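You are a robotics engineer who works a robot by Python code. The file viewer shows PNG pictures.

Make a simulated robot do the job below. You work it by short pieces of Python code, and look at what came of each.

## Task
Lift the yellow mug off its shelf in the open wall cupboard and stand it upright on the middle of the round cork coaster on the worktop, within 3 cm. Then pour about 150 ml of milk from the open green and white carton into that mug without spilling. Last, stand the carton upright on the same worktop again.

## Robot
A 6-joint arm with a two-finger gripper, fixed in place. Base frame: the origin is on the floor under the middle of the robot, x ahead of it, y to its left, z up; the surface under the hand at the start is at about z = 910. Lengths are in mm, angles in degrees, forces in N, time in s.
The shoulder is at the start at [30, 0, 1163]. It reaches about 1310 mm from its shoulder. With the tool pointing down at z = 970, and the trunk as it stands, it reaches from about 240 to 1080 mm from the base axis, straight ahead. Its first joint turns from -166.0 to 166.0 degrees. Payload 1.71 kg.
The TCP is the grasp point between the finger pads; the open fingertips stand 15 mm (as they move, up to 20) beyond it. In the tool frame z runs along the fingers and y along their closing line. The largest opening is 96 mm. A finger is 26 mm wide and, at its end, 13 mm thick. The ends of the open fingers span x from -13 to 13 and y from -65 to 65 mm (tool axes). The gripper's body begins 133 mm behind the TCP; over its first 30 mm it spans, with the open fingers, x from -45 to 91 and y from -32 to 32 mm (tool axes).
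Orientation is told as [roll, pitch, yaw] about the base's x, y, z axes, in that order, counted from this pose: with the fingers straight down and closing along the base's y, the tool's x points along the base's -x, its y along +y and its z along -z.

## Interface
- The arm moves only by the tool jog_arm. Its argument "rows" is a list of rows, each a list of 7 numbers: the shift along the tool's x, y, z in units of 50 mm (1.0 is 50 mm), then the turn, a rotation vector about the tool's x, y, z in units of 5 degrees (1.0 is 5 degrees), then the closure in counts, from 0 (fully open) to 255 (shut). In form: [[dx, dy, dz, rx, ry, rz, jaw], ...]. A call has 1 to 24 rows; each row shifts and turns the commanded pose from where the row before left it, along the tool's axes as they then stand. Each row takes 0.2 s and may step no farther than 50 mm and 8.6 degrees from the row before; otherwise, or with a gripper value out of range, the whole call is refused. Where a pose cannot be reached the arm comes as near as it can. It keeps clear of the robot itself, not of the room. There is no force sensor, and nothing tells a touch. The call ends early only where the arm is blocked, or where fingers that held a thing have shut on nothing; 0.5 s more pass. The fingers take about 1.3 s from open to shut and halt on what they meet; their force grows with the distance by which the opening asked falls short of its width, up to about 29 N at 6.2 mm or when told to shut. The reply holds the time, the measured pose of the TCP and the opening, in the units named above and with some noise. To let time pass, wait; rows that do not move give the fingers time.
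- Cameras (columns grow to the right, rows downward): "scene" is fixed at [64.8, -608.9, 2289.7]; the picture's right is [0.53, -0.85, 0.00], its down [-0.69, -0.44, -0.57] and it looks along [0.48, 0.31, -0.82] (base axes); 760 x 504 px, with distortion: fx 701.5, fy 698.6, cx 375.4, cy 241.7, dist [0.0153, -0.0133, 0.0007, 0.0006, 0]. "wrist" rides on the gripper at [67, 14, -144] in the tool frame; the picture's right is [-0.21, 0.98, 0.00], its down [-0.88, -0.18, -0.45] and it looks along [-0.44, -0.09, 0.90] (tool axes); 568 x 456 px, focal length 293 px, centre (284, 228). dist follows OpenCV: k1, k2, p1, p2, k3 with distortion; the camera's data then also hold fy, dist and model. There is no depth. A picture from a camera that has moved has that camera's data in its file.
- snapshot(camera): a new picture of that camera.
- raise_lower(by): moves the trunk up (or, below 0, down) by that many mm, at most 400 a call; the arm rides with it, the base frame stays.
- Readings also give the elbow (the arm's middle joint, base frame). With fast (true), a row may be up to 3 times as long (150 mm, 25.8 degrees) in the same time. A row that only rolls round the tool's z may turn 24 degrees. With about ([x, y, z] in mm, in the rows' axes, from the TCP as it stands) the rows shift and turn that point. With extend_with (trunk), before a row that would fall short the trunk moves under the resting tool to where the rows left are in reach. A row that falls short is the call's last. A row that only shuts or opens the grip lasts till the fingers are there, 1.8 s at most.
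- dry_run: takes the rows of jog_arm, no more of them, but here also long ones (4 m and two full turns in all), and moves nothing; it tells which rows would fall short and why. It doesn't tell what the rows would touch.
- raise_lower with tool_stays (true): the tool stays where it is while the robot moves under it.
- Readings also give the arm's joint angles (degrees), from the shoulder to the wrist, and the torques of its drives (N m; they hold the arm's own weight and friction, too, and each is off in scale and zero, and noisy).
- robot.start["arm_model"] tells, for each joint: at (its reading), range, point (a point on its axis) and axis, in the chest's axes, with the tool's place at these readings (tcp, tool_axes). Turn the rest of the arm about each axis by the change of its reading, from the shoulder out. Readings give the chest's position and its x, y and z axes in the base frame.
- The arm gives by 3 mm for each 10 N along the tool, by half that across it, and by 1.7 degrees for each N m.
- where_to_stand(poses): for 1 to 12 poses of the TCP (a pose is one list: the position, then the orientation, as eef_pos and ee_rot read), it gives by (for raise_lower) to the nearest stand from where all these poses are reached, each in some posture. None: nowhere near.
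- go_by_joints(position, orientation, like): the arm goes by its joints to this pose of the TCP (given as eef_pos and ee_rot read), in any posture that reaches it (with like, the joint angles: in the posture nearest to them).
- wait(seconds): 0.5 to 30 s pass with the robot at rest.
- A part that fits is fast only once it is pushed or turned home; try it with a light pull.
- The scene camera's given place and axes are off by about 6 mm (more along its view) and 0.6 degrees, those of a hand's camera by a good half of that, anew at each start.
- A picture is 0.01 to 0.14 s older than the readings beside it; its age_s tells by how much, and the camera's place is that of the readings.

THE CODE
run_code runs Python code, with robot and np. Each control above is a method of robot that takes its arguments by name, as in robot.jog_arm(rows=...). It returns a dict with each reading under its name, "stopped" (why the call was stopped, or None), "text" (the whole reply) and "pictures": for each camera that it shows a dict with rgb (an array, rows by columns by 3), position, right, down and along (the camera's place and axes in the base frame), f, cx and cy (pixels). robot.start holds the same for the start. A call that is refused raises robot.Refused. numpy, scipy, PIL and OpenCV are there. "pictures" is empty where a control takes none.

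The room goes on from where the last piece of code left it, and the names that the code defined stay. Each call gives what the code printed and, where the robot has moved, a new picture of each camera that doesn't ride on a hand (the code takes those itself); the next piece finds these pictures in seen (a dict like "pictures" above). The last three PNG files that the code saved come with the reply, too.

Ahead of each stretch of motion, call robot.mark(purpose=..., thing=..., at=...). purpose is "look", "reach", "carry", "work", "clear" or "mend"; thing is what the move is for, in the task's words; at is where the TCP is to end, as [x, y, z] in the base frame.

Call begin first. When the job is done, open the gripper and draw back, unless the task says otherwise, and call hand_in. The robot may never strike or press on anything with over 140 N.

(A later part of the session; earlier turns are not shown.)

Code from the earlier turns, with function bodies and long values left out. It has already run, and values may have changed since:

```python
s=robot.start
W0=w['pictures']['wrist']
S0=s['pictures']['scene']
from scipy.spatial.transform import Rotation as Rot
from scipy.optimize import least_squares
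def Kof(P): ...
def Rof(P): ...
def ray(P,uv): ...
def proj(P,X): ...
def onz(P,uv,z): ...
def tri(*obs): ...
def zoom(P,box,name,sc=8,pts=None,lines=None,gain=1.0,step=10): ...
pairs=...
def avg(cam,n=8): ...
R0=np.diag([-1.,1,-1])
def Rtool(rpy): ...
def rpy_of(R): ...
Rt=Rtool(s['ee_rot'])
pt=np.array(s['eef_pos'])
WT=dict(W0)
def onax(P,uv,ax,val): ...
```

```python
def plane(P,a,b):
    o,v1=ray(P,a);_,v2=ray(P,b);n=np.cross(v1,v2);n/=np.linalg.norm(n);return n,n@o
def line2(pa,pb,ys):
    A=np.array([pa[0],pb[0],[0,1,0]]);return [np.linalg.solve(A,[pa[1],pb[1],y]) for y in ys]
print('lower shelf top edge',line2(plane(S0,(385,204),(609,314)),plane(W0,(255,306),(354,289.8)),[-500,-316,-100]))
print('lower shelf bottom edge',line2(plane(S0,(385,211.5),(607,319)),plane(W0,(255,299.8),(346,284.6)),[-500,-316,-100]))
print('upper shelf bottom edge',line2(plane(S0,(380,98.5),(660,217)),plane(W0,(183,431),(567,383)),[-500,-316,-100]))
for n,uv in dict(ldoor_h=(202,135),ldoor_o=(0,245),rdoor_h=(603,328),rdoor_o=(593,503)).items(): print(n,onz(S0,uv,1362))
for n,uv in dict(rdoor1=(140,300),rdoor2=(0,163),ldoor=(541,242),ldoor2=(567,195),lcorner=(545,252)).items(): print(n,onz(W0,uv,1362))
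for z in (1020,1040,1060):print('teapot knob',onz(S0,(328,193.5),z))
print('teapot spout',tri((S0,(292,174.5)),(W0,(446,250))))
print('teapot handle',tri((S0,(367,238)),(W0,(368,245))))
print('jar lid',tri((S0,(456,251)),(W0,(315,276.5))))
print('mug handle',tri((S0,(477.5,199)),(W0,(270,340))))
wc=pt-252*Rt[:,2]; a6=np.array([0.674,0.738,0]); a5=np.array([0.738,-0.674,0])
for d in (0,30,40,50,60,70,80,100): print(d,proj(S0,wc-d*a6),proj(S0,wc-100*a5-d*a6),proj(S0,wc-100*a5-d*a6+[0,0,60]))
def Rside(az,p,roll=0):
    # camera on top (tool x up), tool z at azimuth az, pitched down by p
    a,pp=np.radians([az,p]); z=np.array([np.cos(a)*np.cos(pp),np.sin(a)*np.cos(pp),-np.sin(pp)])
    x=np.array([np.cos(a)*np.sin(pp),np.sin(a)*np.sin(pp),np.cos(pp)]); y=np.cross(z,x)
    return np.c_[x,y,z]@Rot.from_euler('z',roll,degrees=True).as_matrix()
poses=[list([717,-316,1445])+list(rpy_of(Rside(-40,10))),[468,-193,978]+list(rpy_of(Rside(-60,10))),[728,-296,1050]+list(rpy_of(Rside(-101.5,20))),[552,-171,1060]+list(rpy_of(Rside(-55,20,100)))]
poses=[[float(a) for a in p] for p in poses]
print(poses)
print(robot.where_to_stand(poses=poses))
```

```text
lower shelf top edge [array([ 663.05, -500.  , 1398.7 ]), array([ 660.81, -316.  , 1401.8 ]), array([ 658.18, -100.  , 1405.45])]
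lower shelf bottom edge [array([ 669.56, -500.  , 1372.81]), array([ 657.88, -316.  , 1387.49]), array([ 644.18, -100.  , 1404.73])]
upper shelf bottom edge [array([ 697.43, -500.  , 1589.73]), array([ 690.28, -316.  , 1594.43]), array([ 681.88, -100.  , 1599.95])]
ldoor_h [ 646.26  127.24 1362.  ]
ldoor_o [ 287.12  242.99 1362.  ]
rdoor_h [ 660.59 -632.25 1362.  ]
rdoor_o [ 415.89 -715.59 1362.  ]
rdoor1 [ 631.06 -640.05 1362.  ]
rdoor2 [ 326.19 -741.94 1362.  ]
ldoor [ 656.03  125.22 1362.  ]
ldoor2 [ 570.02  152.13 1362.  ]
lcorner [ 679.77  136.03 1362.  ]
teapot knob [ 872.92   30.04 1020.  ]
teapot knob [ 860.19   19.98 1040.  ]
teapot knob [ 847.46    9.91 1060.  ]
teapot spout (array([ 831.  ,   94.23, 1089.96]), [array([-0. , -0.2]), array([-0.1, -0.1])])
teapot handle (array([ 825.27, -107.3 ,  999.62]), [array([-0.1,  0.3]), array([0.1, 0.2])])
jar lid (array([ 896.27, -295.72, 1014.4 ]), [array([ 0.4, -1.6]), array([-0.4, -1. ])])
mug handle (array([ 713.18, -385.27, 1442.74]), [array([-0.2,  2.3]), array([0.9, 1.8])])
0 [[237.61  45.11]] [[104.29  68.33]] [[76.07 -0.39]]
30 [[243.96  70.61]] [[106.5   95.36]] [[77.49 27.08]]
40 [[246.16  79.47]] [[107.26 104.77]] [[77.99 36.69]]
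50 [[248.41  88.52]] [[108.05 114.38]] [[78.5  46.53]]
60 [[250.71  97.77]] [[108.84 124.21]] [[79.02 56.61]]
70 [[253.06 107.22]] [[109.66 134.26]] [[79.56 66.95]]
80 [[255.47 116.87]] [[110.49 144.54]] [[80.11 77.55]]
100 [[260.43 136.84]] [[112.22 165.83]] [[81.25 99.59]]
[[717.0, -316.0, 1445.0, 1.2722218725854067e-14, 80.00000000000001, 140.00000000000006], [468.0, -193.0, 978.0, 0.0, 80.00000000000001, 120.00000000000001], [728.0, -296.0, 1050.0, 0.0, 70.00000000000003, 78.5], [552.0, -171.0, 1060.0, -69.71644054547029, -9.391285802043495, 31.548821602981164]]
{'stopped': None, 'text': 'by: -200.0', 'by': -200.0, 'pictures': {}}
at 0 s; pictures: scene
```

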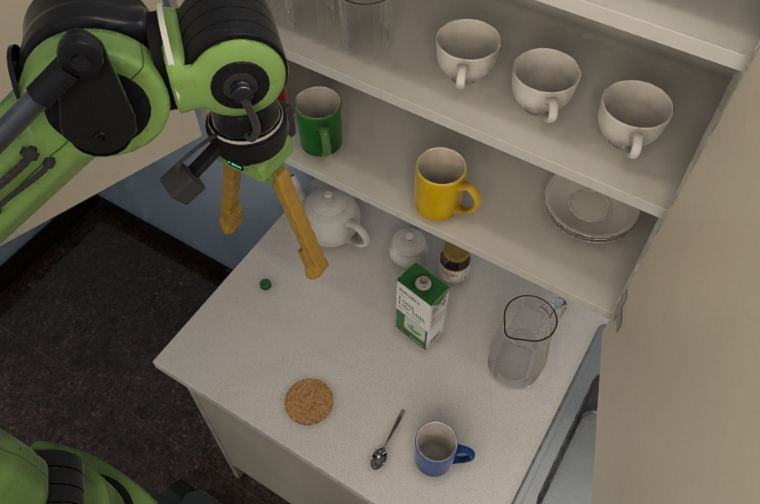

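```python
from scipy.spatial.transform import Slerp
from scipy.interpolate import CubicSpline, PchipInterpolator
W0a=avg('wrist',8); S0a=avg('scene',8)
LOG=[]
cur={'p':pt.copy(),'R':Rt.copy()}
def upd(r,show=True):
    cur['p']=np.array(r['eef_pos'],float);cur['R']=Rtool(r['ee_rot']);cur['r']=r;LOG.append({k:v for k,v in r.items() if k!='pictures'})
    if show: print(r['text'])
    return r
def rows_for(poses,jaw,p=None,R=None):
    p=cur['p'] if p is None else p; R=cur['R'] if R is None else R
    rows=[]
    for i,(q,Q) in enumerate(poses):
        d=R.T@(np.array(q)-p); w=Rot.from_matrix(R.T@Q).as_rotvec(degrees=True)
        j=jaw[i] if hasattr(jaw,'__len__') else jaw
        rows.append([float(a) for a in (*(d/50),*(w/5),j)]); p=np.array(q);R=Q
    return rows
def rowstat(rows):
    a=np.array(rows);return len(rows),np.linalg.norm(a[:,:3],axis=1).max()*50,np.linalg.norm(a[:,3:6],axis=1).max()*5
def ik(p,R,zs=913,x0=45):
    w=np.array(p)-252*R[:,2]; az=np.arctan2(w[1],w[0]-x0); r=np.hypot(w[0]-x0,w[1])-100; z=w[2]-zs
    D=np.hypot(r,z); j2=np.arctan2(r,z)-np.arccos((499**2+D*D-461.6**2)/(2*499*D))
    j4=np.arctan2(r-499*np.sin(j2),z-499*np.cos(j2))
    M=Rot.from_euler('z',-az).as_matrix()@R
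    t=M[:,2]; j6=np.arccos(t[0]); j5=np.arctan2(t[1],-t[2])
    B=Rot.from_euler('XY',[j5,j6]).as_matrix()@np.array([[0,0,1.],[0,1,0],[-1,0,0]])
    E=B.T@M; j7=np.arctan2(E[1,0],E[0,0])
    return np.degrees([-az,j2,j4,j5,j6,j7]),w
print(ik(pt,Rt,1163))
robot.mark(purpose='reach',thing='yellow mug',at=[717,-316,1445])
r=upd(robot.raise_lower(by=-250))
W1=avg('wrist',6); S1=avg('scene',6)
zoom(W1,(0,0,568,456),'a.png',2,step=50)
```

```text
(array([ 41.17,  -3.84,  53.63,  -0.15,  89.87, -41.17]), array([ 374.9 , -288.52, 1934.6 ]))
time: 3.6
eef_pos: [376.3, -287.9, 1432.8]
ee_rot: [-0.2, 0.0, 0.0]
width: 95.9
joint angles: [41.8, -4.1, 0.0, 52.5, 0.4, 89.3, -41.8]
joint torques: [0.16, -8.9, -0.12, -14.99, -0.15, 0.12, -0.09]
elbow: [3.9, 25.8, 1411.4]
trunk travel left (down, up): [-80.0, 310.0]
chest position: [14.6, 0.5, 912.2]
chest axes: [[0.9999, 0.0, -0.0156], [0.0, 1.0, 0.0], [0.0156, 0.0, 0.9999]]
at 4 s; pictures: scene, a.png
```

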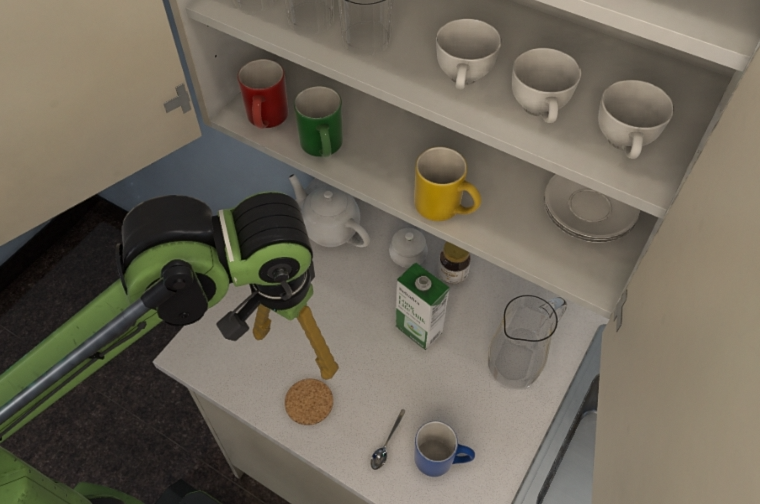

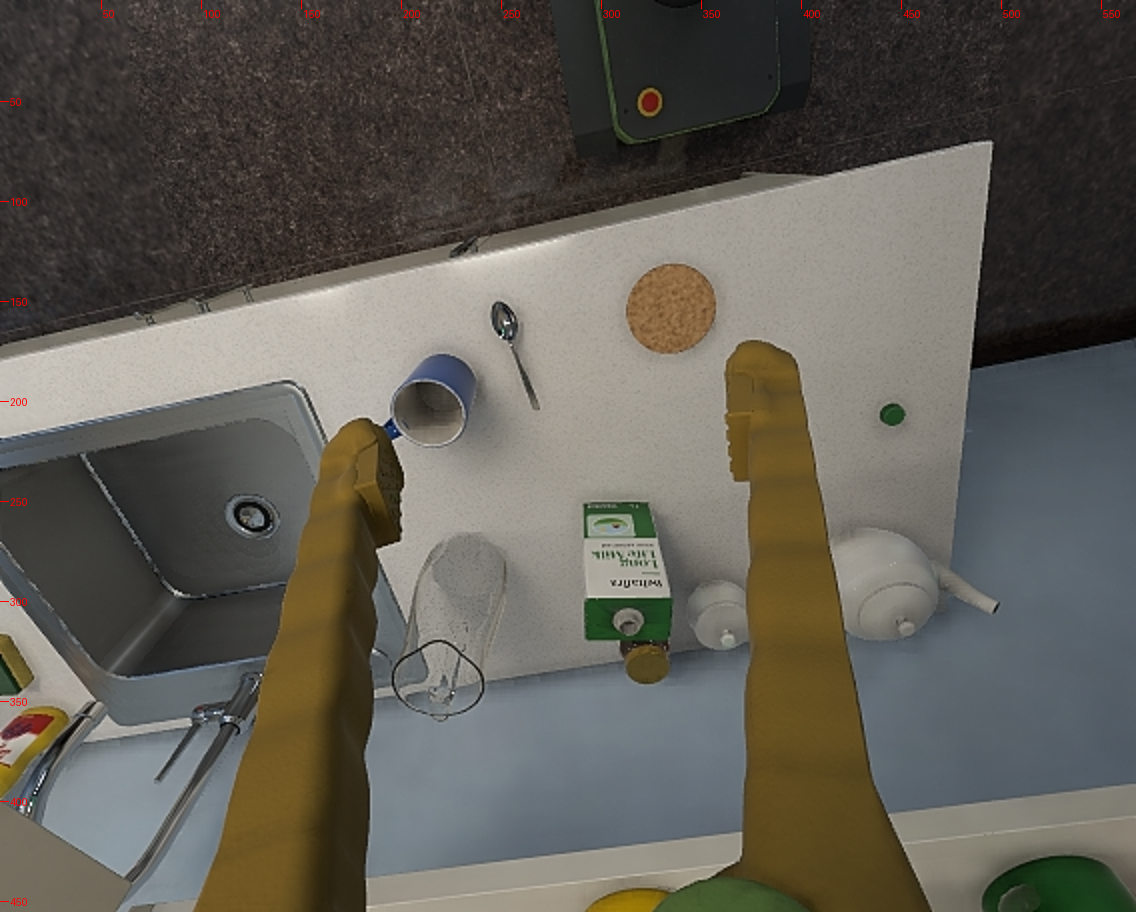

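```python
def ease(n,ramp=2):
    v=np.ones(n)
    for i in range(min(ramp,n//2)): v[i]=v[-1-i]=(i+1)/(ramp+1)
    return np.cumsum(v)/v.sum()
def lin(p0,Ra,p1,Rb,n,ramp=2):
    sl=Slerp([0,1],Rot.from_matrix([Ra,Rb]))
    return [(np.array(p0)*(1-t)+np.array(p1)*t,sl(min(t,1)).as_matrix()) for t in ease(n,ramp)]
def showik(poses):
    for q,Q in poses:
        j,w=ik(q,Q);print(np.round(q),np.round(j),np.round(w))
Rg=Rside(-45,10); mug=np.array([714,-317,1448.])
pre=mug-105*Rg[:,2]
P=lin(cur['p'],cur['R'],pre,Rg,20)
showik(P); rows=rows_for(P,0); print(rowstat(rows)); print(robot.dry_run(rows=rows)['text'])
```

```text
[ 381. -287. 1433.] [ 39.  -4.  54.  -2.  89. -41.] [ 384. -279. 1685.]
[ 391. -285. 1435.] [ 37.  -4.  54.  -5.  88. -42.] [ 399. -262. 1685.]
[ 406. -283. 1437.] [ 32.  -3.  54. -11.  87. -44.] [ 419. -237. 1684.]
[ 420. -281. 1438.] [ 28.  -3.  54. -16.  86. -46.] [ 437. -211. 1680.]
[ 435. -278. 1440.] [ 25.  -4.  55. -21.  85. -48.] [ 452. -186. 1674.]
[ 450. -276. 1442.] [ 21.  -4.  56. -26.  84. -50.] [ 464. -162. 1666.]
[ 464. -273. 1444.] [ 18.  -5.  58. -31.  83. -53.] [ 474. -139. 1657.]
[ 479. -271. 1446.] [ 15.  -5.  59. -36.  81. -56.] [ 481. -118. 1646.]
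[ 494. -268. 1448.] [ 13.  -6.  61. -41.  80. -59.] [ 486.  -99. 1634.]
[ 509. -266. 1450.] [ 10.  -7.  63. -46.  78. -63.] [ 488.  -82. 1621.]
[ 523. -263. 1451.] [  9.  -8.  64. -50.  75. -67.] [ 489.  -68. 1607.]
[ 538. -261. 1453.] [  7.  -9.  66. -55.  73. -71.] [ 488.  -57. 1593.]
[ 553. -259. 1455.] [  6. -10.  68. -58.  69. -75.] [ 486.  -49. 1578.]
[ 567. -256. 1457.] [  6. -11.  70. -62.  65. -79.] [ 483.  -44. 1565.]
[ 582. -254. 1459.] [  6. -12.  71. -65.  61. -84.] [ 479.  -43. 1551.]
[ 597. -251. 1461.] [  6. -12.  73. -68.  56. -88.] [ 475.  -45. 1539.]
[ 611. -249. 1463.] [  7. -13.  74. -70.  50. -93.] [ 471.  -50. 1528.]
[ 626. -246. 1464.] [  8. -14.  75. -72.  44. -98.] [ 468.  -58. 1518.]
[ 636. -245. 1466.] [   9.  -14.   76.  -73.   39. -102.] [ 466.  -65. 1512.]
[ 641. -244. 1466.] [   9.  -14.   76.  -73.   37. -104.] [ 465.  -68. 1510.]
(20, np.float64(15.016336811412309), np.float64(8.09901271654548))
every row is in reach
at 4 s; pictures: scene
```

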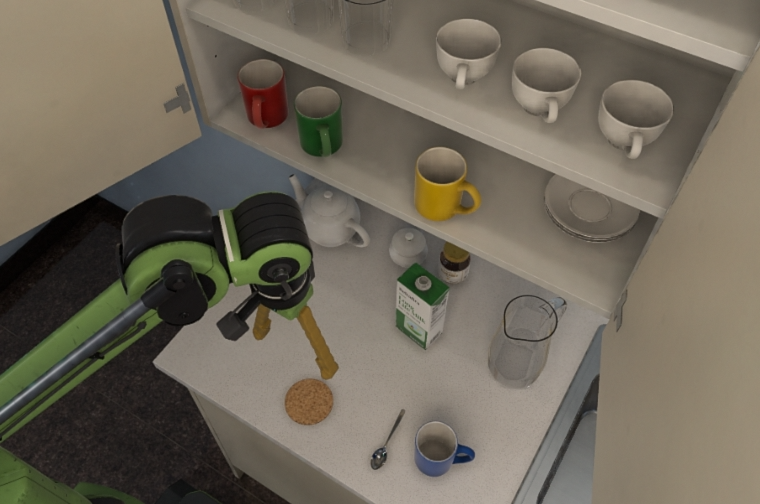

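```python
robot.mark(purpose='reach',thing='yellow mug',at=[714,-317,1448])
r=upd(robot.jog_arm(rows=rows))
W2=avg('wrist',6); S2=avg('scene',6)
zoom(W2,(0,0,568,456),'a.png',2,step=50)
```

```text
time: 8.7
eef_pos: [638.2, -245.5, 1466.5]
ee_rot: [-0.6, 80.1, 134.1]
width: 95.9
joint angles: [9.5, -14.9, 0.0, 74.6, -74.4, 36.5, -101.9]
joint torques: [-0.17, -6.8, -0.18, -19.17, -1.15, -0.15, -0.01]
elbow: [-97.4, 22.8, 1395.0]
joints allow a turn about the tool's z of: [270.0, -70.0]
trunk travel left (down, up): [-80.0, 310.0]
chest position: [14.6, 0.5, 912.1]
chest axes: [[0.9999, 0.0, -0.0155], [0.0, 1.0, 0.0], [0.0155, 0.0, 0.9999]]
at 9 s; pictures: scene, a.png
```

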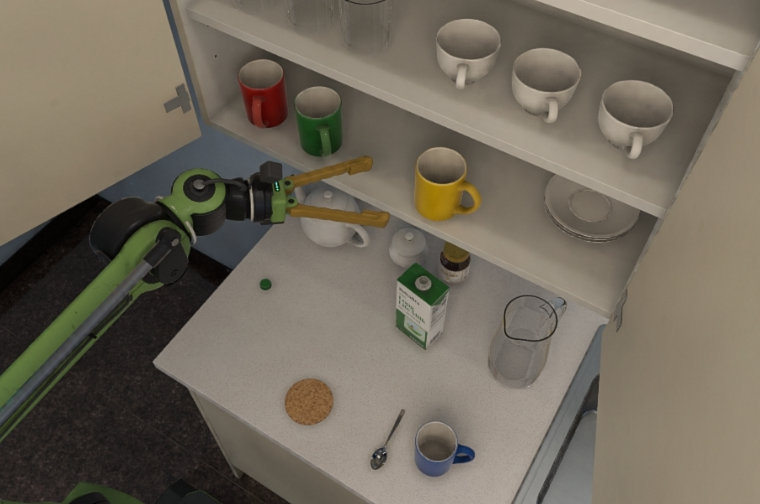

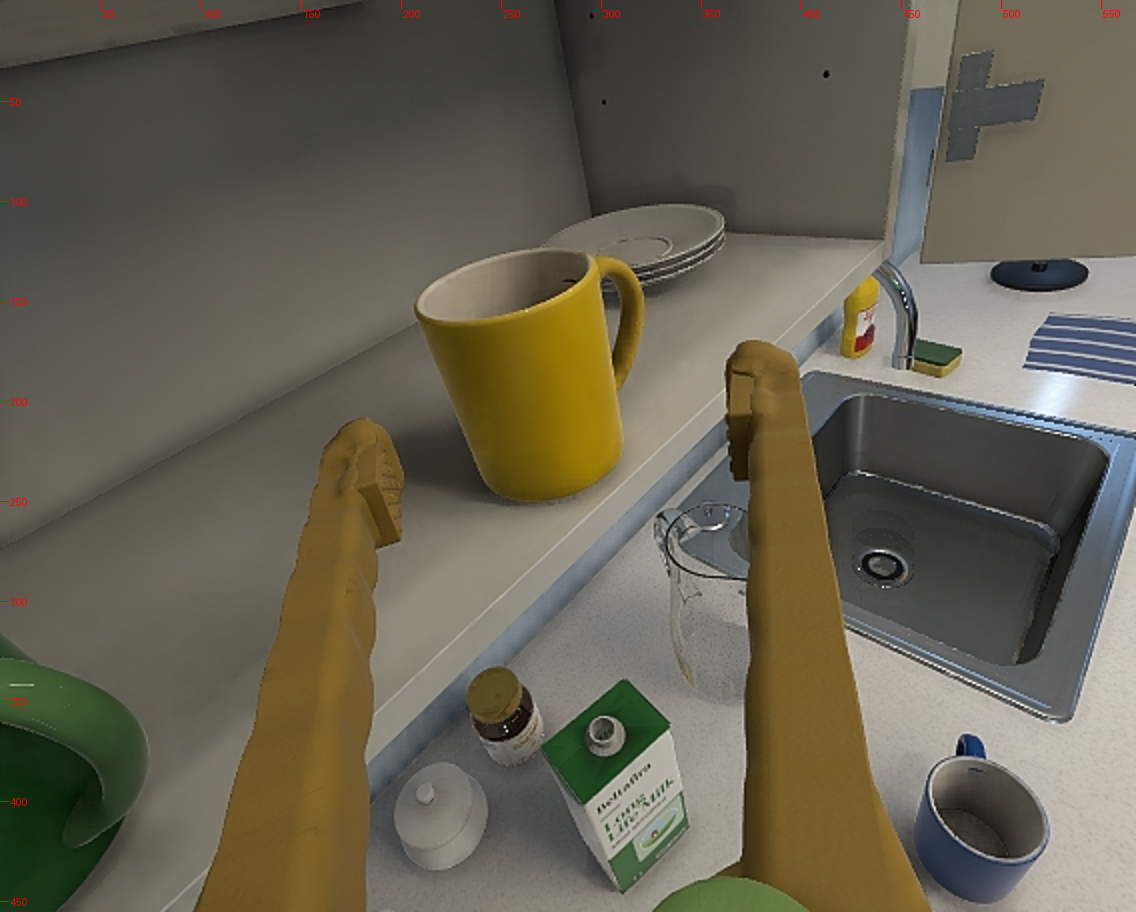

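```python
zoom(W2,(195,110,335,260),'a.png',7,gain=1.4)
zoom(W2,(190,325,360,455),'b.png',7,gain=1.3)
zoom(W1,(280,240,385,350),'c.png',9,gain=1.3)
```

```text
at 9 s; pictures: a.png, b.png, c.png
```

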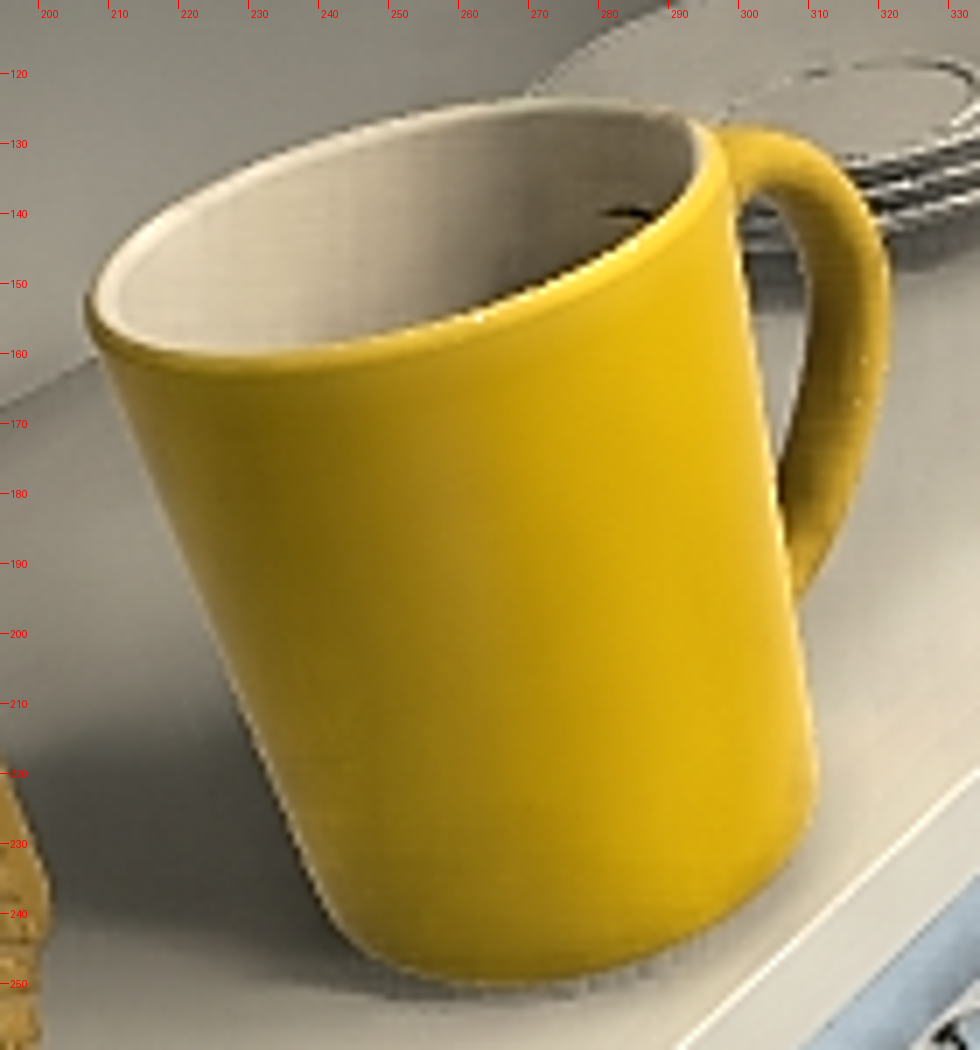

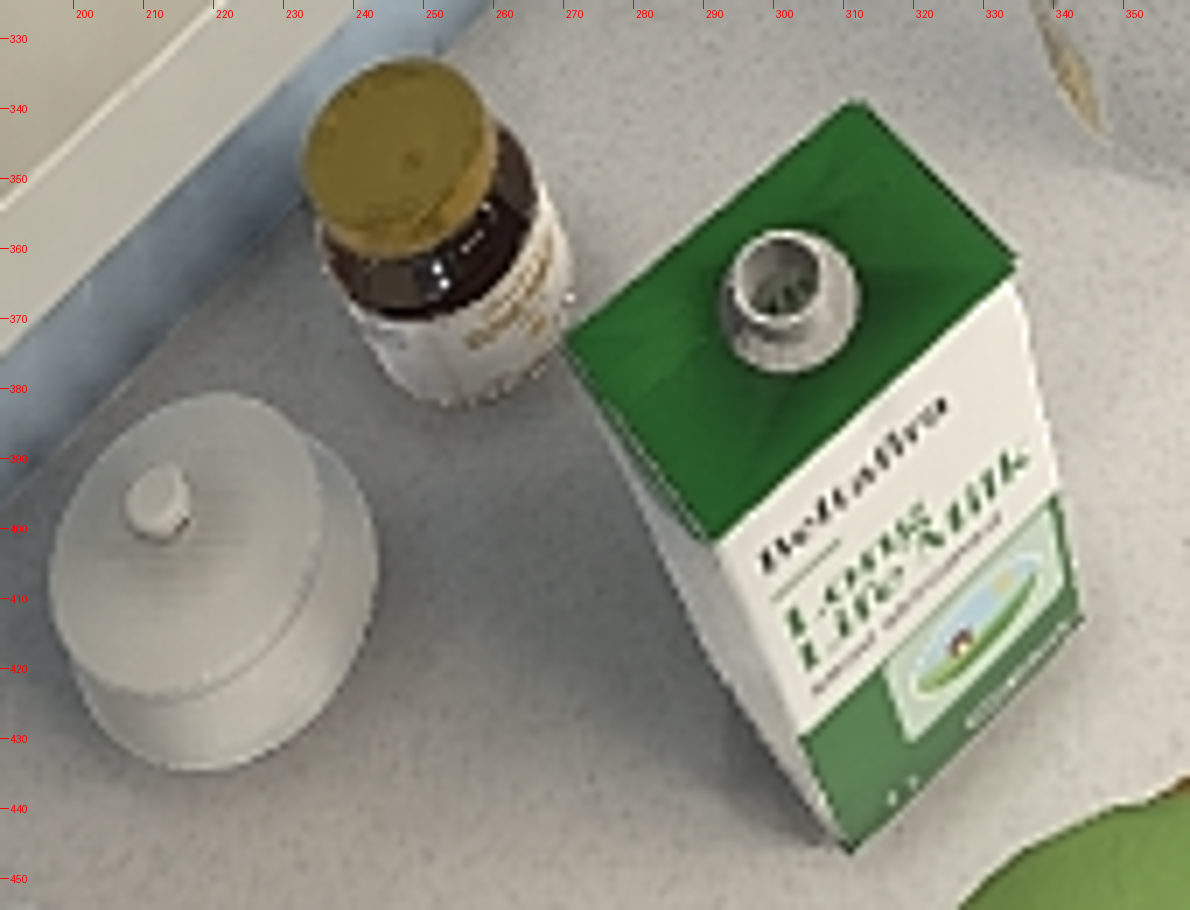

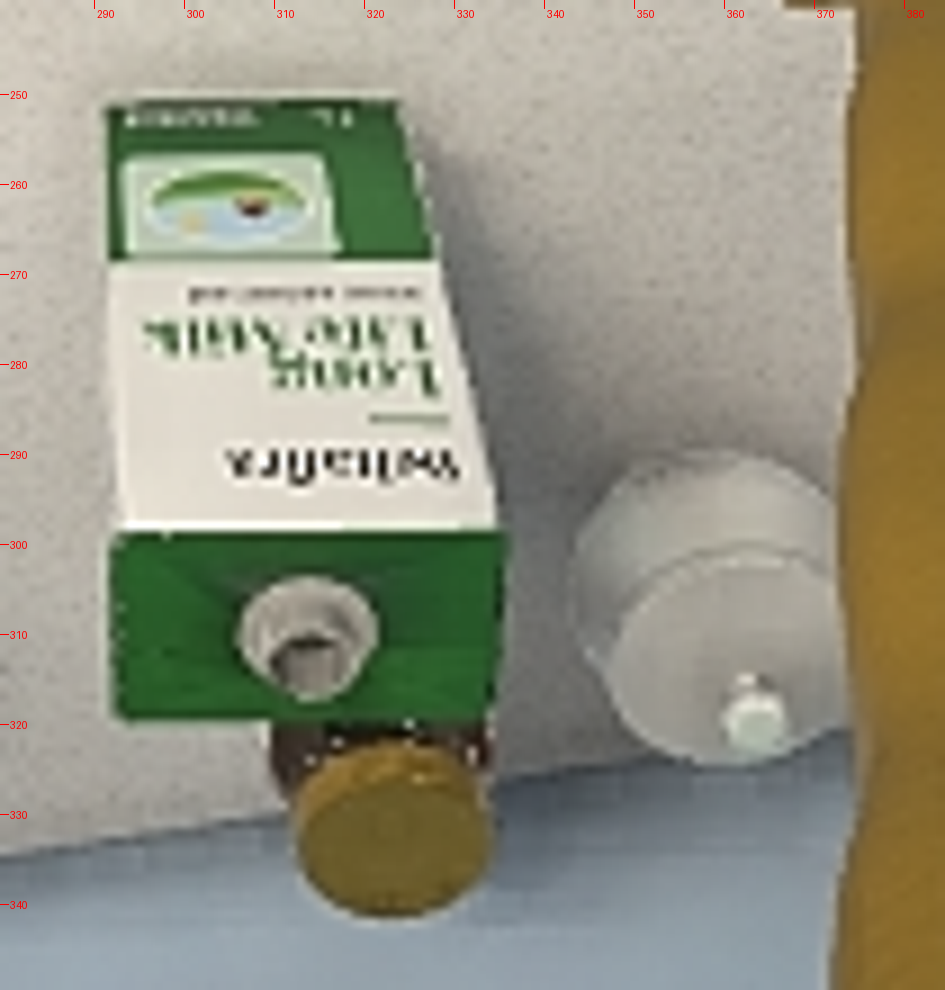

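```python
zoom(W1,(300,60,510,330),'a.png',5,gain=1.3)
zoom(W2,(440,360,540,456),'b.png',8,gain=1.3)
zoom(S0a,(360,395,490,485),'c.png',9,gain=1.3)
```

```text
at 9 s; pictures: a.png, b.png, c.png
```

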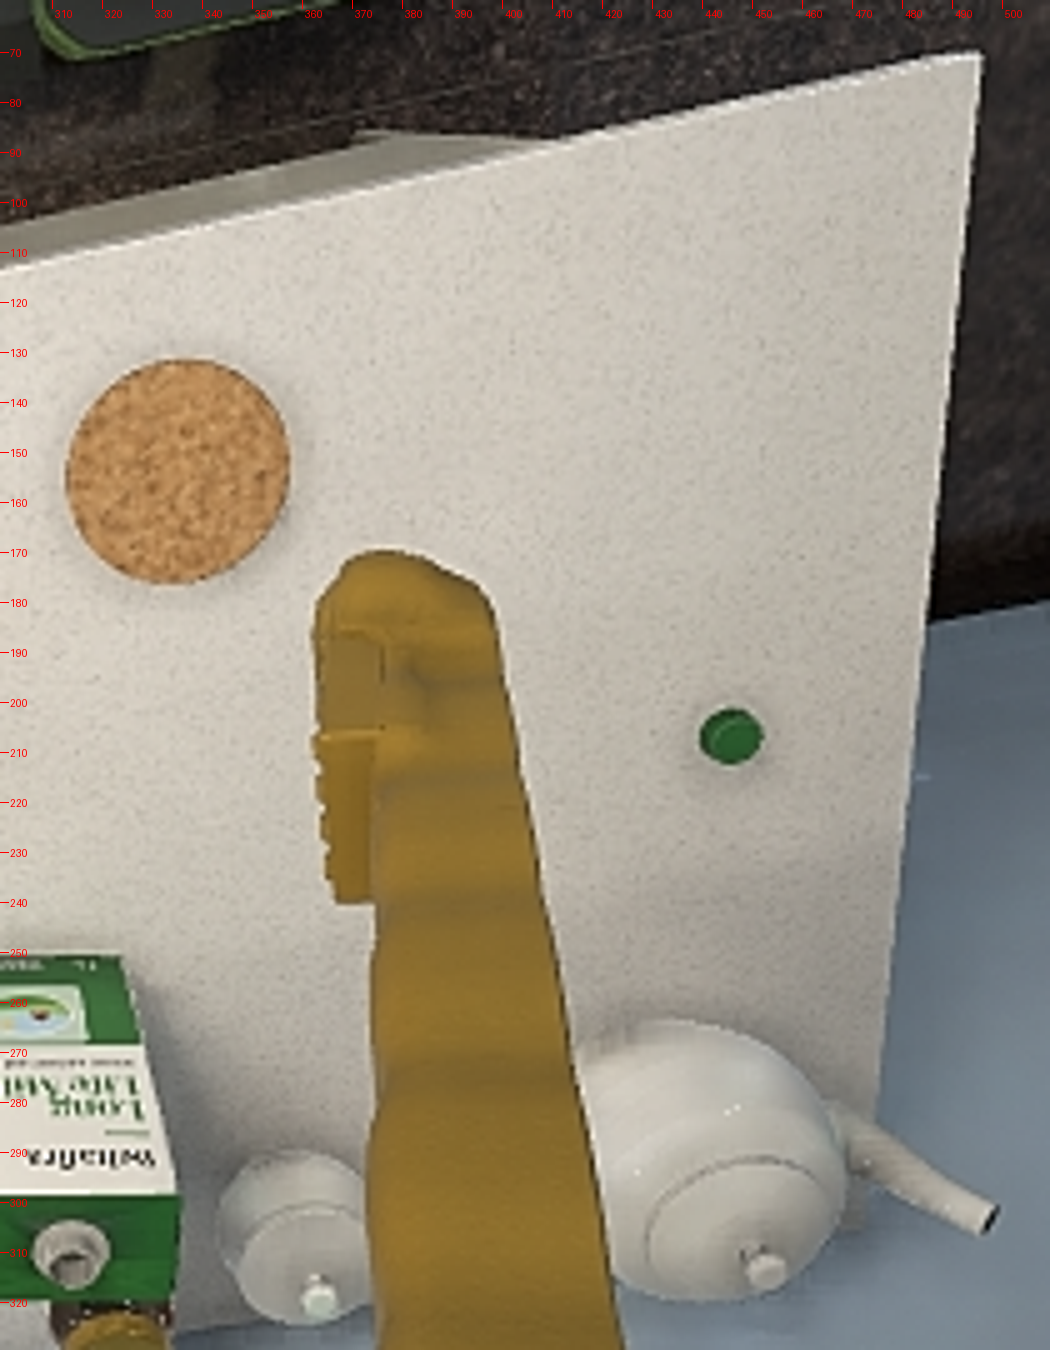

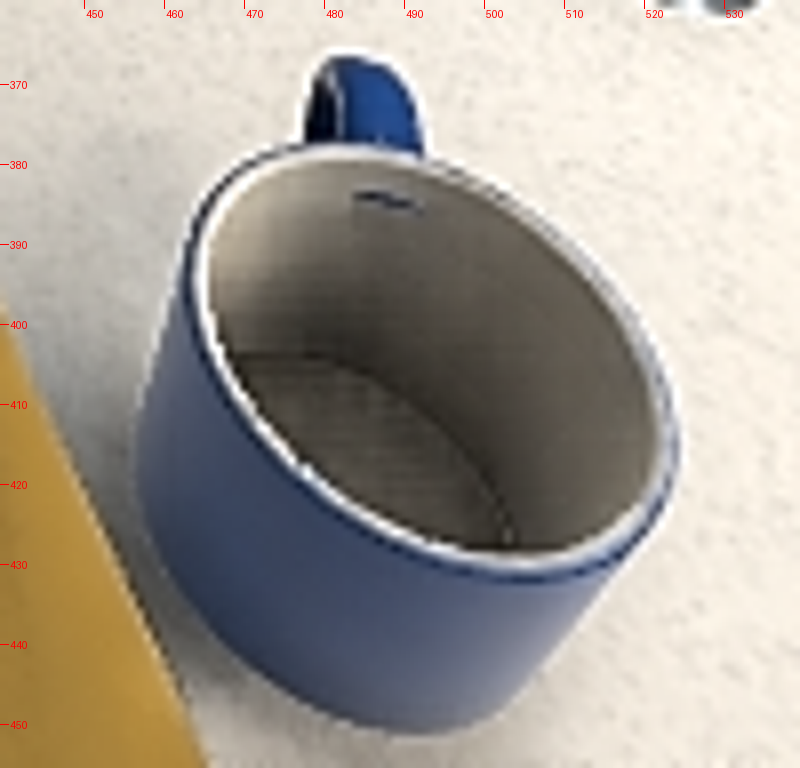

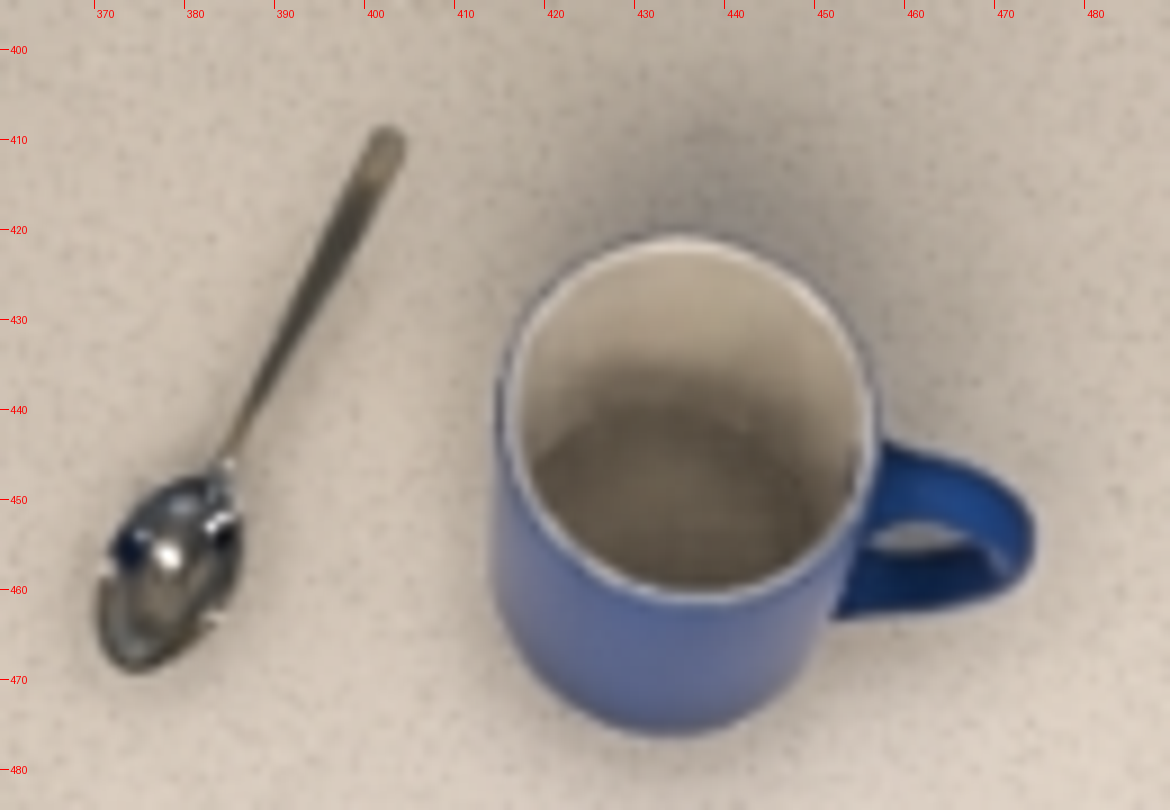

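```python
V={'S':S0a,'W0':W0a,'W1':W1,'W2':W2}
OBS={k:{'S':a,'W0':b} for k,(a,b) in pairs.items() if k not in('jugrim','mugrim','greenrim')}
def add(v,d):
    for k,uv in d.items(): OBS.setdefault(k,{})[v]=uv
add('W1',dict(coaster=(335.3,153.8),cap=(446.0,207.3),corner=(495.7,70.0),c_tfl=(335.6,298.6),c_tfr=(291.8,298.7),c_tbl=(334.0,319.5),c_tbr=(292.0,319.5),c_bfl=(323.8,250.7),c_bfr=(291.2,251.0),spout=(313.7,313.6),sugarknob=(363.4,319.3),teaknob=(452.8,313.5),teaspout=(497.6,303),house=(307.6,262.6)))
add('W2',dict(c_tfl=(291.4,402.4),c_tfr=(335.2,361.8),c_tbl=(269.8,373.8),c_tbr=(311.7,338.2),c_bfl=(311.0,446.6),c_bfr=(344.4,413.0),spout=(300.7,364.0),sugarknob=(212.2,396.5),house=(326.8,416.4),bluerim=(492.0,403.6)))
add('S',dict(teaknob=(328,194),teaspout=(292,174.8),house=(411.4,326.4),bluerim=(435.9,440.7)))
add('W0',dict(house=(302.3,219.3)))
def corr(P,x):
    Q=dict(P);R=Rof(P); Q['position']=np.array(P['position'])+R.T@x[:3]
    R2=Rot.from_rotvec(x[3:6],degrees=True).as_matrix()@R
    Q['right'],Q['down'],Q['along']=R2; return Q
sym=[((363,186),(188.5,220)),((362.5,206),(187.5,240)),((375,206),(177,243)),((366,240),(199.5,271))]
def circ(c,r,n=180):
    t=np.linspace(0,2*np.pi,n,endpoint=False);return np.array(c)+r*np.c_[np.cos(t),np.sin(t),0*t]
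def pdist(poly,pts):
    poly=np.array(poly);a=poly;b=np.roll(poly,-1,0);out=[];cen=poly.mean(0)
    for p in pts:
        d=b-a;t=np.clip(((p-a)*d).sum(1)/np.maximum((d*d).sum(1),1e-12),0,1);q=a+t[:,None]*d;e=np.linalg.norm(p-q,axis=1);i=e.argmin()
        out.append(e[i]*np.sign((p-q[i])@(q[i]-cen)))
    return np.array(out)
from scipy.spatial import ConvexHull
def Z(box0,sc,L): return np.array([(box0[0]+x/sc-.5,box0[1]+y/sc-.5) for x,y in L])
rim={'W2':Z((195,110),7,[(98,300),(130,240),(200,197),(300,153),(400,123),(500,106),(600,105),(680,118),(705,160),(660,228),(560,285),(475,317),(350,349),(230,359),(140,343)]),
 'S':Z((385,130),8,[(258,285),(285,215),(350,160),(440,141),(530,158),(605,207),(647,290),(620,372),(550,422),(460,438),(370,421),(295,370)]),
 'W0':Z((255,285),9,[(308,630),(345,555),(420,508),(510,492),(600,503),(675,555),(704,625),(670,705),(590,755),(510,767),(410,750),(335,700)])}
sil={'W2':Z((195,110),7,[(110,385),(160,505),(215,635),(270,765),(315,870),(400,963),(500,985),(600,973),(700,932),(780,868),(812,720),(800,630),(762,400),(745,300)]),
 'S':Z((385,130),8,[(240,400),(236,560),(290,675),(420,730),(510,712),(625,500),(608,590)]),
 'W0':Z((255,285),9,[(297,450),(300,290),(370,190),(475,160),(570,180),(645,300),(675,440)])}
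def BA(extra=None):
    keys=list(OBS); X0=[tri(*[(V[v],uv) for v,uv in OBS[k].items()])[0] for k in keys]
    F0=[[11,48,5],[11,42,-20],[11,47,-20],[-11,42,-20]]
    x0=np.r_[np.zeros(12),np.ravel(F0),[716,-316,1480,1390,35,37],np.ravel(X0)]
    def f(x):
        C={v:corr(P,x[:6] if v[0]=='S' else x[6:12]) for v,P in V.items()}
        r=[x[:3]/[5,5,8],x[3:6]/.5,x[6:9]/3,x[9:12]/.35]
        T=corr(WT,x[6:12])
        for (a,b),F in zip(sym,x[12:24].reshape(-1,3)): r+=[(proj(T,F)[0]-a)/1.,(proj(T,F*[1,-1,1])[0]-b)/1.]
        mx,my,zt,zb,rr,ro=x[24:30]
        for v in rim:
            r.append(pdist(proj(C[v],circ([mx,my,zt],rr,90)),rim[v])/.7)
            pp=proj(C[v],np.r_[circ([mx,my,zt-2],ro,90),circ([mx,my,zb+3],ro,90)]);h=pp[ConvexHull(pp).vertices]
            r.append(pdist(h,sil[v])/.9)
        for k,X in zip(keys,x[30:].reshape(-1,3)):
            for v,uv in OBS[k].items(): r.append((proj(C[v],X)[0]-uv)/.5)
        D=dict(zip(keys,x[30:].reshape(-1,3)))
        zs=np.array([D['corner'][2],D['c_bfl'][2],D['c_bfr'][2]]); r.append((zs-zs.mean())/1.); r.append([(zs.mean()-910)/4])
        return np.concatenate(r)
    o=least_squares(f,x0,loss='soft_l1',x_scale='jac',diff_step=None)
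    x=o.x; print('cost',o.cost,len(o.fun)); print('scene',x[:6],'wrist',x[6:12]); print('fingers',x[12:24].reshape(-1,3)); print('mug',x[24:30])
    D=dict(zip(keys,x[30:].reshape(-1,3)))
    for k in keys: print(k,D[k])
    return x,D
xb,D=BA()
cS=lambda P:corr(P,xb[:6]); cW=lambda P:corr(P,xb[6:12])
mx,my,zt,zb,rr,ro=xb[24:30]
Q=cW(W2)
L=[proj(Q,circ([mx,my,zt],rr)),proj(Q,circ([mx,my,zb+3],ro))]
for az in(-85,-95,-105):
    d=np.array([np.cos(np.radians(az)),np.sin(np.radians(az)),0]);t=np.linspace(-1.57,1.57,20)
    L.append(proj(Q,[np.array([mx,my,zt-43])+d*(ro+30*np.cos(a))+[0,0,28*np.sin(a)] for a in t]))
zoom(W2,(195,110,335,260),'a.png',7,gain=1.4,lines=L)
print(tri((cS(S0a),(477.5,199)),(cW(W0a),(270,340)),(Q,(316,152))))
```

```text
cost 19.50432942539784 207
scene [-1.03 -0.66  3.23 -0.34 -0.22 -0.22] wrist [ 3.34  0.76 -0.93  0.3  -0.15  0.29]
fingers [[  8.66  48.74   4.36]
 [  7.25  43.04 -17.89]
 [  6.46  48.69 -18.1 ]
 [-11.29  43.17 -18.07]]
mug [ 732.2  -312.35 1473.06 1379.89   37.7    38.64]
coaster [ 477.1  -188.78  907.95]
cap [659.17  59.75 912.35]
corner [375.11 147.25 907.84]
c_tfl [ 723.29 -248.86 1100.69]
c_tfr [ 706.53 -336.51 1101.66]
c_tbl [ 780.05 -259.22 1100.19]
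c_tbr [ 762.54 -347.03 1101.81]
c_bfl [ 723.99 -250.68  907.96]
c_bfr [ 707.72 -335.85  908.  ]
spout [ 743.28 -297.69 1113.18]
bluerim [ 510.47 -464.12 1003.55]
spoon_end [ 566.4  -364.61  904.98]
sugarknob [ 896.17 -180.38  997.45]
teaknob [ 865.53   16.16 1051.49]
teaspout [ 894.07  142.87 1012.53]
house [ 712.36 -296.04  968.42]
(array([ 727.11, -382.91, 1434.1 ]), [array([-0.1,  3.2]), array([0.9, 0.9]), array([-2. , -1.9])])
at 9 s; pictures: a.png
```

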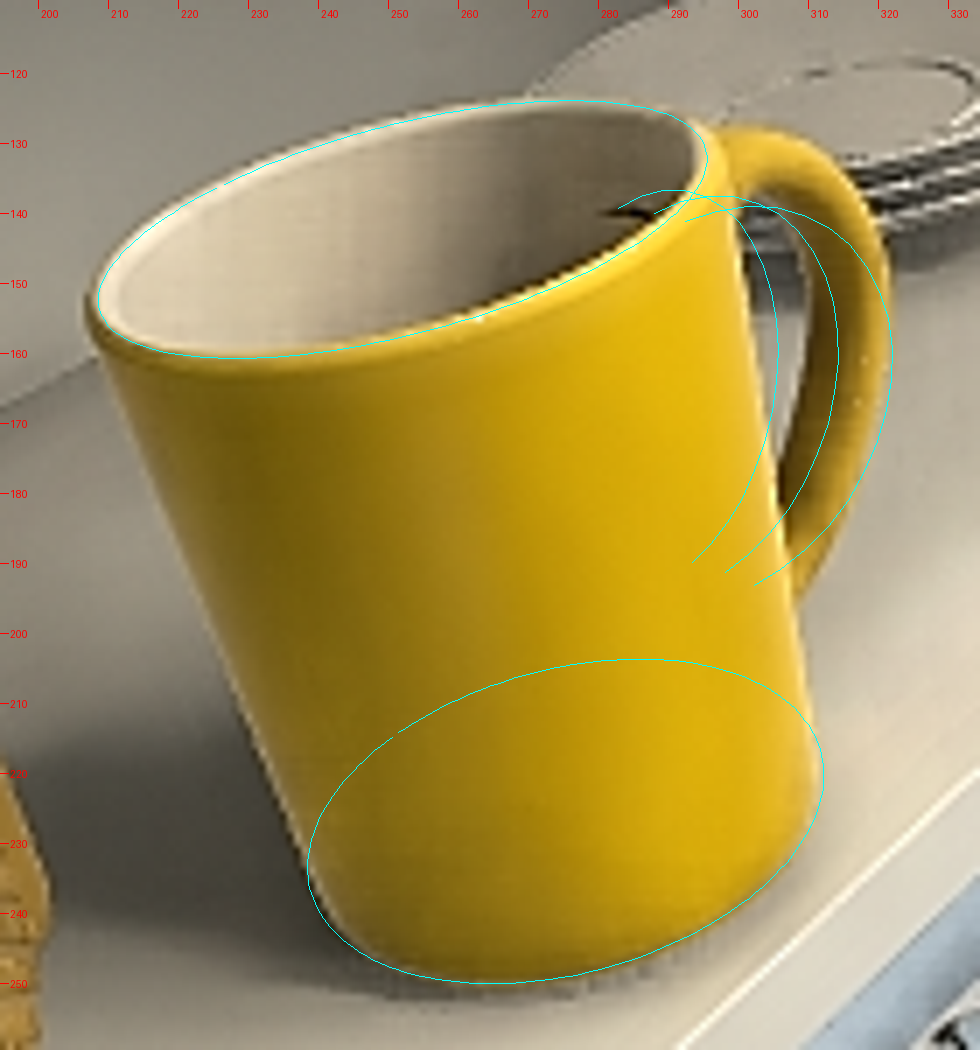

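```python
def bez(ctrl,Ra,Rb,n,ramp=2,r0=0.,r1=1.):
    from math import comb
    ctrl=np.array(ctrl,float);m=len(ctrl)-1;tt=np.linspace(0,1,600)
    B=sum(comb(m,i)*(tt**i*(1-tt)**(m-i))[:,None]*ctrl[i] for i in range(m+1))
    sA=np.r_[0,np.cumsum(np.linalg.norm(np.diff(B,axis=0),axis=1))];sA/=sA[-1]
    sl=Slerp([0,1],Rot.from_matrix([Ra,Rb]))
    return [(np.array([np.interp(t,sA,B[:,k]) for k in range(3)]),sl(np.clip((t-r0)/(r1-r0),0,1)).as_matrix()) for t in ease(n,ramp)]
Rg=Rside(-48,10); G=np.array([732.2,-312.4,1437.])
P=bez([cur['p'],G-70*Rg[:,2],G-35*Rg[:,2]],cur['R'],Rg,7)
rows=rows_for(P,0);print(rowstat(rows))
robot.mark(purpose='reach',thing='yellow mug',at=G.tolist())
r=upd(robot.jog_arm(rows=rows))
W3=avg('wrist',6);Q=cW(W3)
zoom(W3,(150,90,420,330),'a.png',4,gain=1.4,lines=[proj(Q,circ([mx,my,zt],rr)),proj(Q,circ([mx,my,zb+3],ro))])
print(G-35*Rg[:,2])
```

```text
(7, np.float64(17.258932010263127), np.float64(0.5389654670098379))
time: 10.6
eef_pos: [709.2, -284.2, 1443.6]
ee_rot: [0.4, 80.1, 133.1]
width: 95.9
joint angles: [11.8, -6.1, 0.0, 79.1, -74.2, 36.6, -102.2]
joint torques: [0.42, -10.42, -0.06, -18.77, -0.95, -0.33, -0.09]
elbow: [-21.6, 11.6, 1409.2]
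joints allow a turn about the tool's z of: [270.0, -70.0]
trunk travel left (down, up): [-80.0, 310.0]
chest position: [14.5, 0.5, 912.1]
chest axes: [[0.9999, 0.0, -0.0155], [0.0, 1.0, 0.0], [0.0155, 0.0, 0.9999]]
[ 709.14 -286.79 1443.08]
at 11 s; pictures: scene, a.png
```

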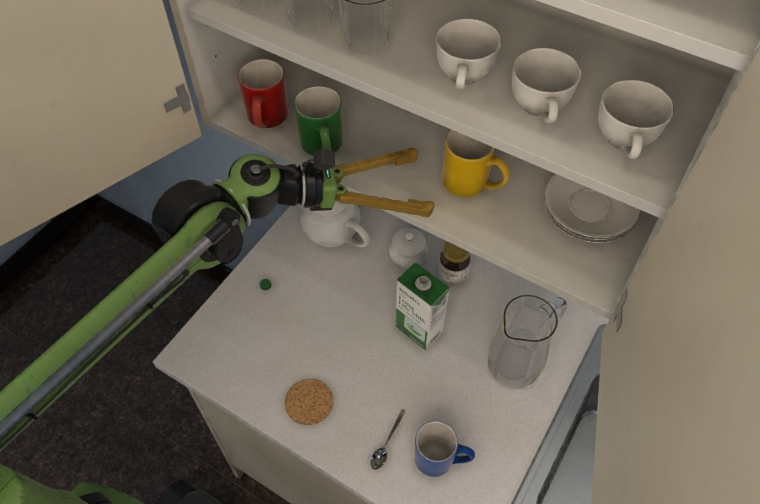

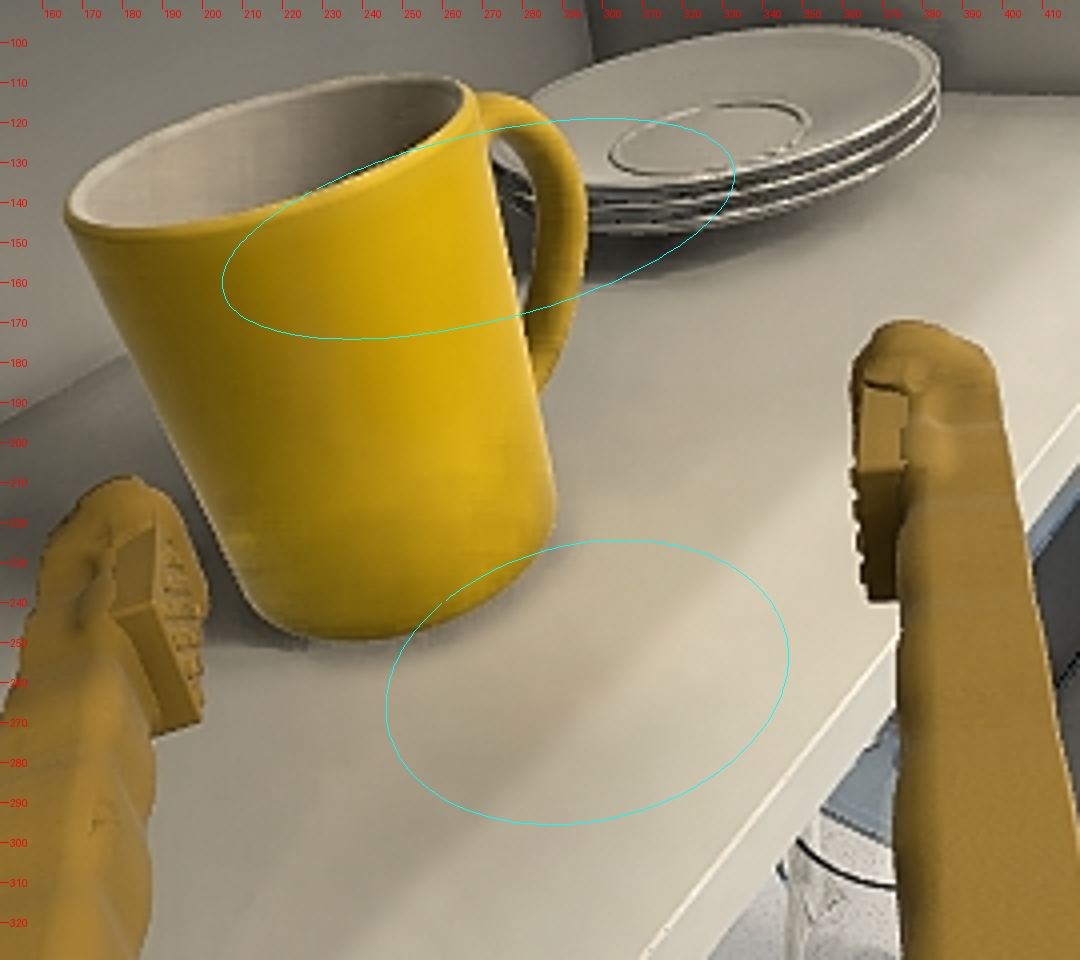

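```python
W3b=avg('wrist',6);S3=avg('scene',6);Q=cW(W3b)
print('change',np.abs(W3b['rgb']-W3['rgb'])[100:260,160:300].mean())
rim3=Z((150,90),4,[(72,207),(100,168),(180,124),(280,92),(380,76),(440,80),(466,100),(440,137),(370,174),(280,207),(180,227),(110,227)])
sil3=Z((150,90),4,[(76,245),(130,360),(185,480),(235,583),(290,632),(345,640),(420,628),(480,600),(530,560),(555,490),(543,410),(518,280),(497,175)])
def fitmug(Q,rim_,sil_,x0):
    def f(x):
        a,b,zt_,zb_=x
        pp=proj(Q,np.r_[circ([a,b,zt_-2],ro,90),circ([a,b,zb_+3],ro,90)]);h=pp[ConvexHull(pp).vertices]
        return np.r_[pdist(proj(Q,circ([a,b,zt_],rr,90)),rim_),pdist(h,sil_)]
    o=least_squares(f,x0);print(o.x,np.round(o.fun,1));return o.x
m3=fitmug(Q,rim3,sil3,[785,-325,zt,zb])
QS=cS(S3)
zoom(S3,(330,100,530,240),'a.png',6,gain=1.3,lines=[proj(QS,circ(m3[:3],rr)),proj(QS,circ([*m3[:2],m3[3]+3],ro))],pts=proj(QS,[cur['p']+cur['R']@np.array(a) for a in[(0,0,0),(0,58,15),(0,-58,15),(67,14,-144)]]))
print('handle',tri((QS,(505.5,174)),(Q,(289.5,145))))
print('lower shelf edge',onz(QS,(385,204),zb),onz(QS,(609,314),zb),onz(cW(W2),(335,219),zb))
print('upper shelf bottom edge',line2(plane(QS,(380,98.5),(660,217)),plane(cW(W0a),(183,431),(567,383)),[-500,-316,-100]))
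print('green rim',tri((QS,(318.3,102.2)),(cW(W0a),(455.3,341.3))), 'green handle',tri((QS,(325,137)),(cW(W2),(60,375))))
```

```text
change 4.592544642857144
[ 797.67 -325.77 1474.31 1382.94] [-0.8 -0.4  0.1  0.  -0.2 -0.5 -0.4  0.1 -0.3 -0.  -0.1 -0.6  0.8  0.4  0.3 -0.4 -0.1  0.4  0.5 -0.2 -0.7 -1.7 -0.2  0.9  1.6]
handle (array([ 799.69, -395.76, 1431.32]), [array([-0.3,  2.5]), array([-3.5, -2.4])])
lower shelf edge [ 685.16 -241.2  1379.89] [ 682.78 -629.59 1379.89] [ 685.34 -351.7  1379.89]
upper shelf bottom edge [array([ 702.23, -500.  , 1592.34]), array([ 699.73, -316.  , 1593.39]), array([ 696.81, -100.  , 1594.63])]
green rim (array([ 749.4 ,  -69.99, 1471.33]), [array([-0.4, -0.6]), array([-0.8, -0.4])]) green handle (array([ 718.35, -107.58, 1418.95]), [array([2.9, 6.7]), array([-25.7,  -0. ])])
at 11 s; pictures: a.png
```

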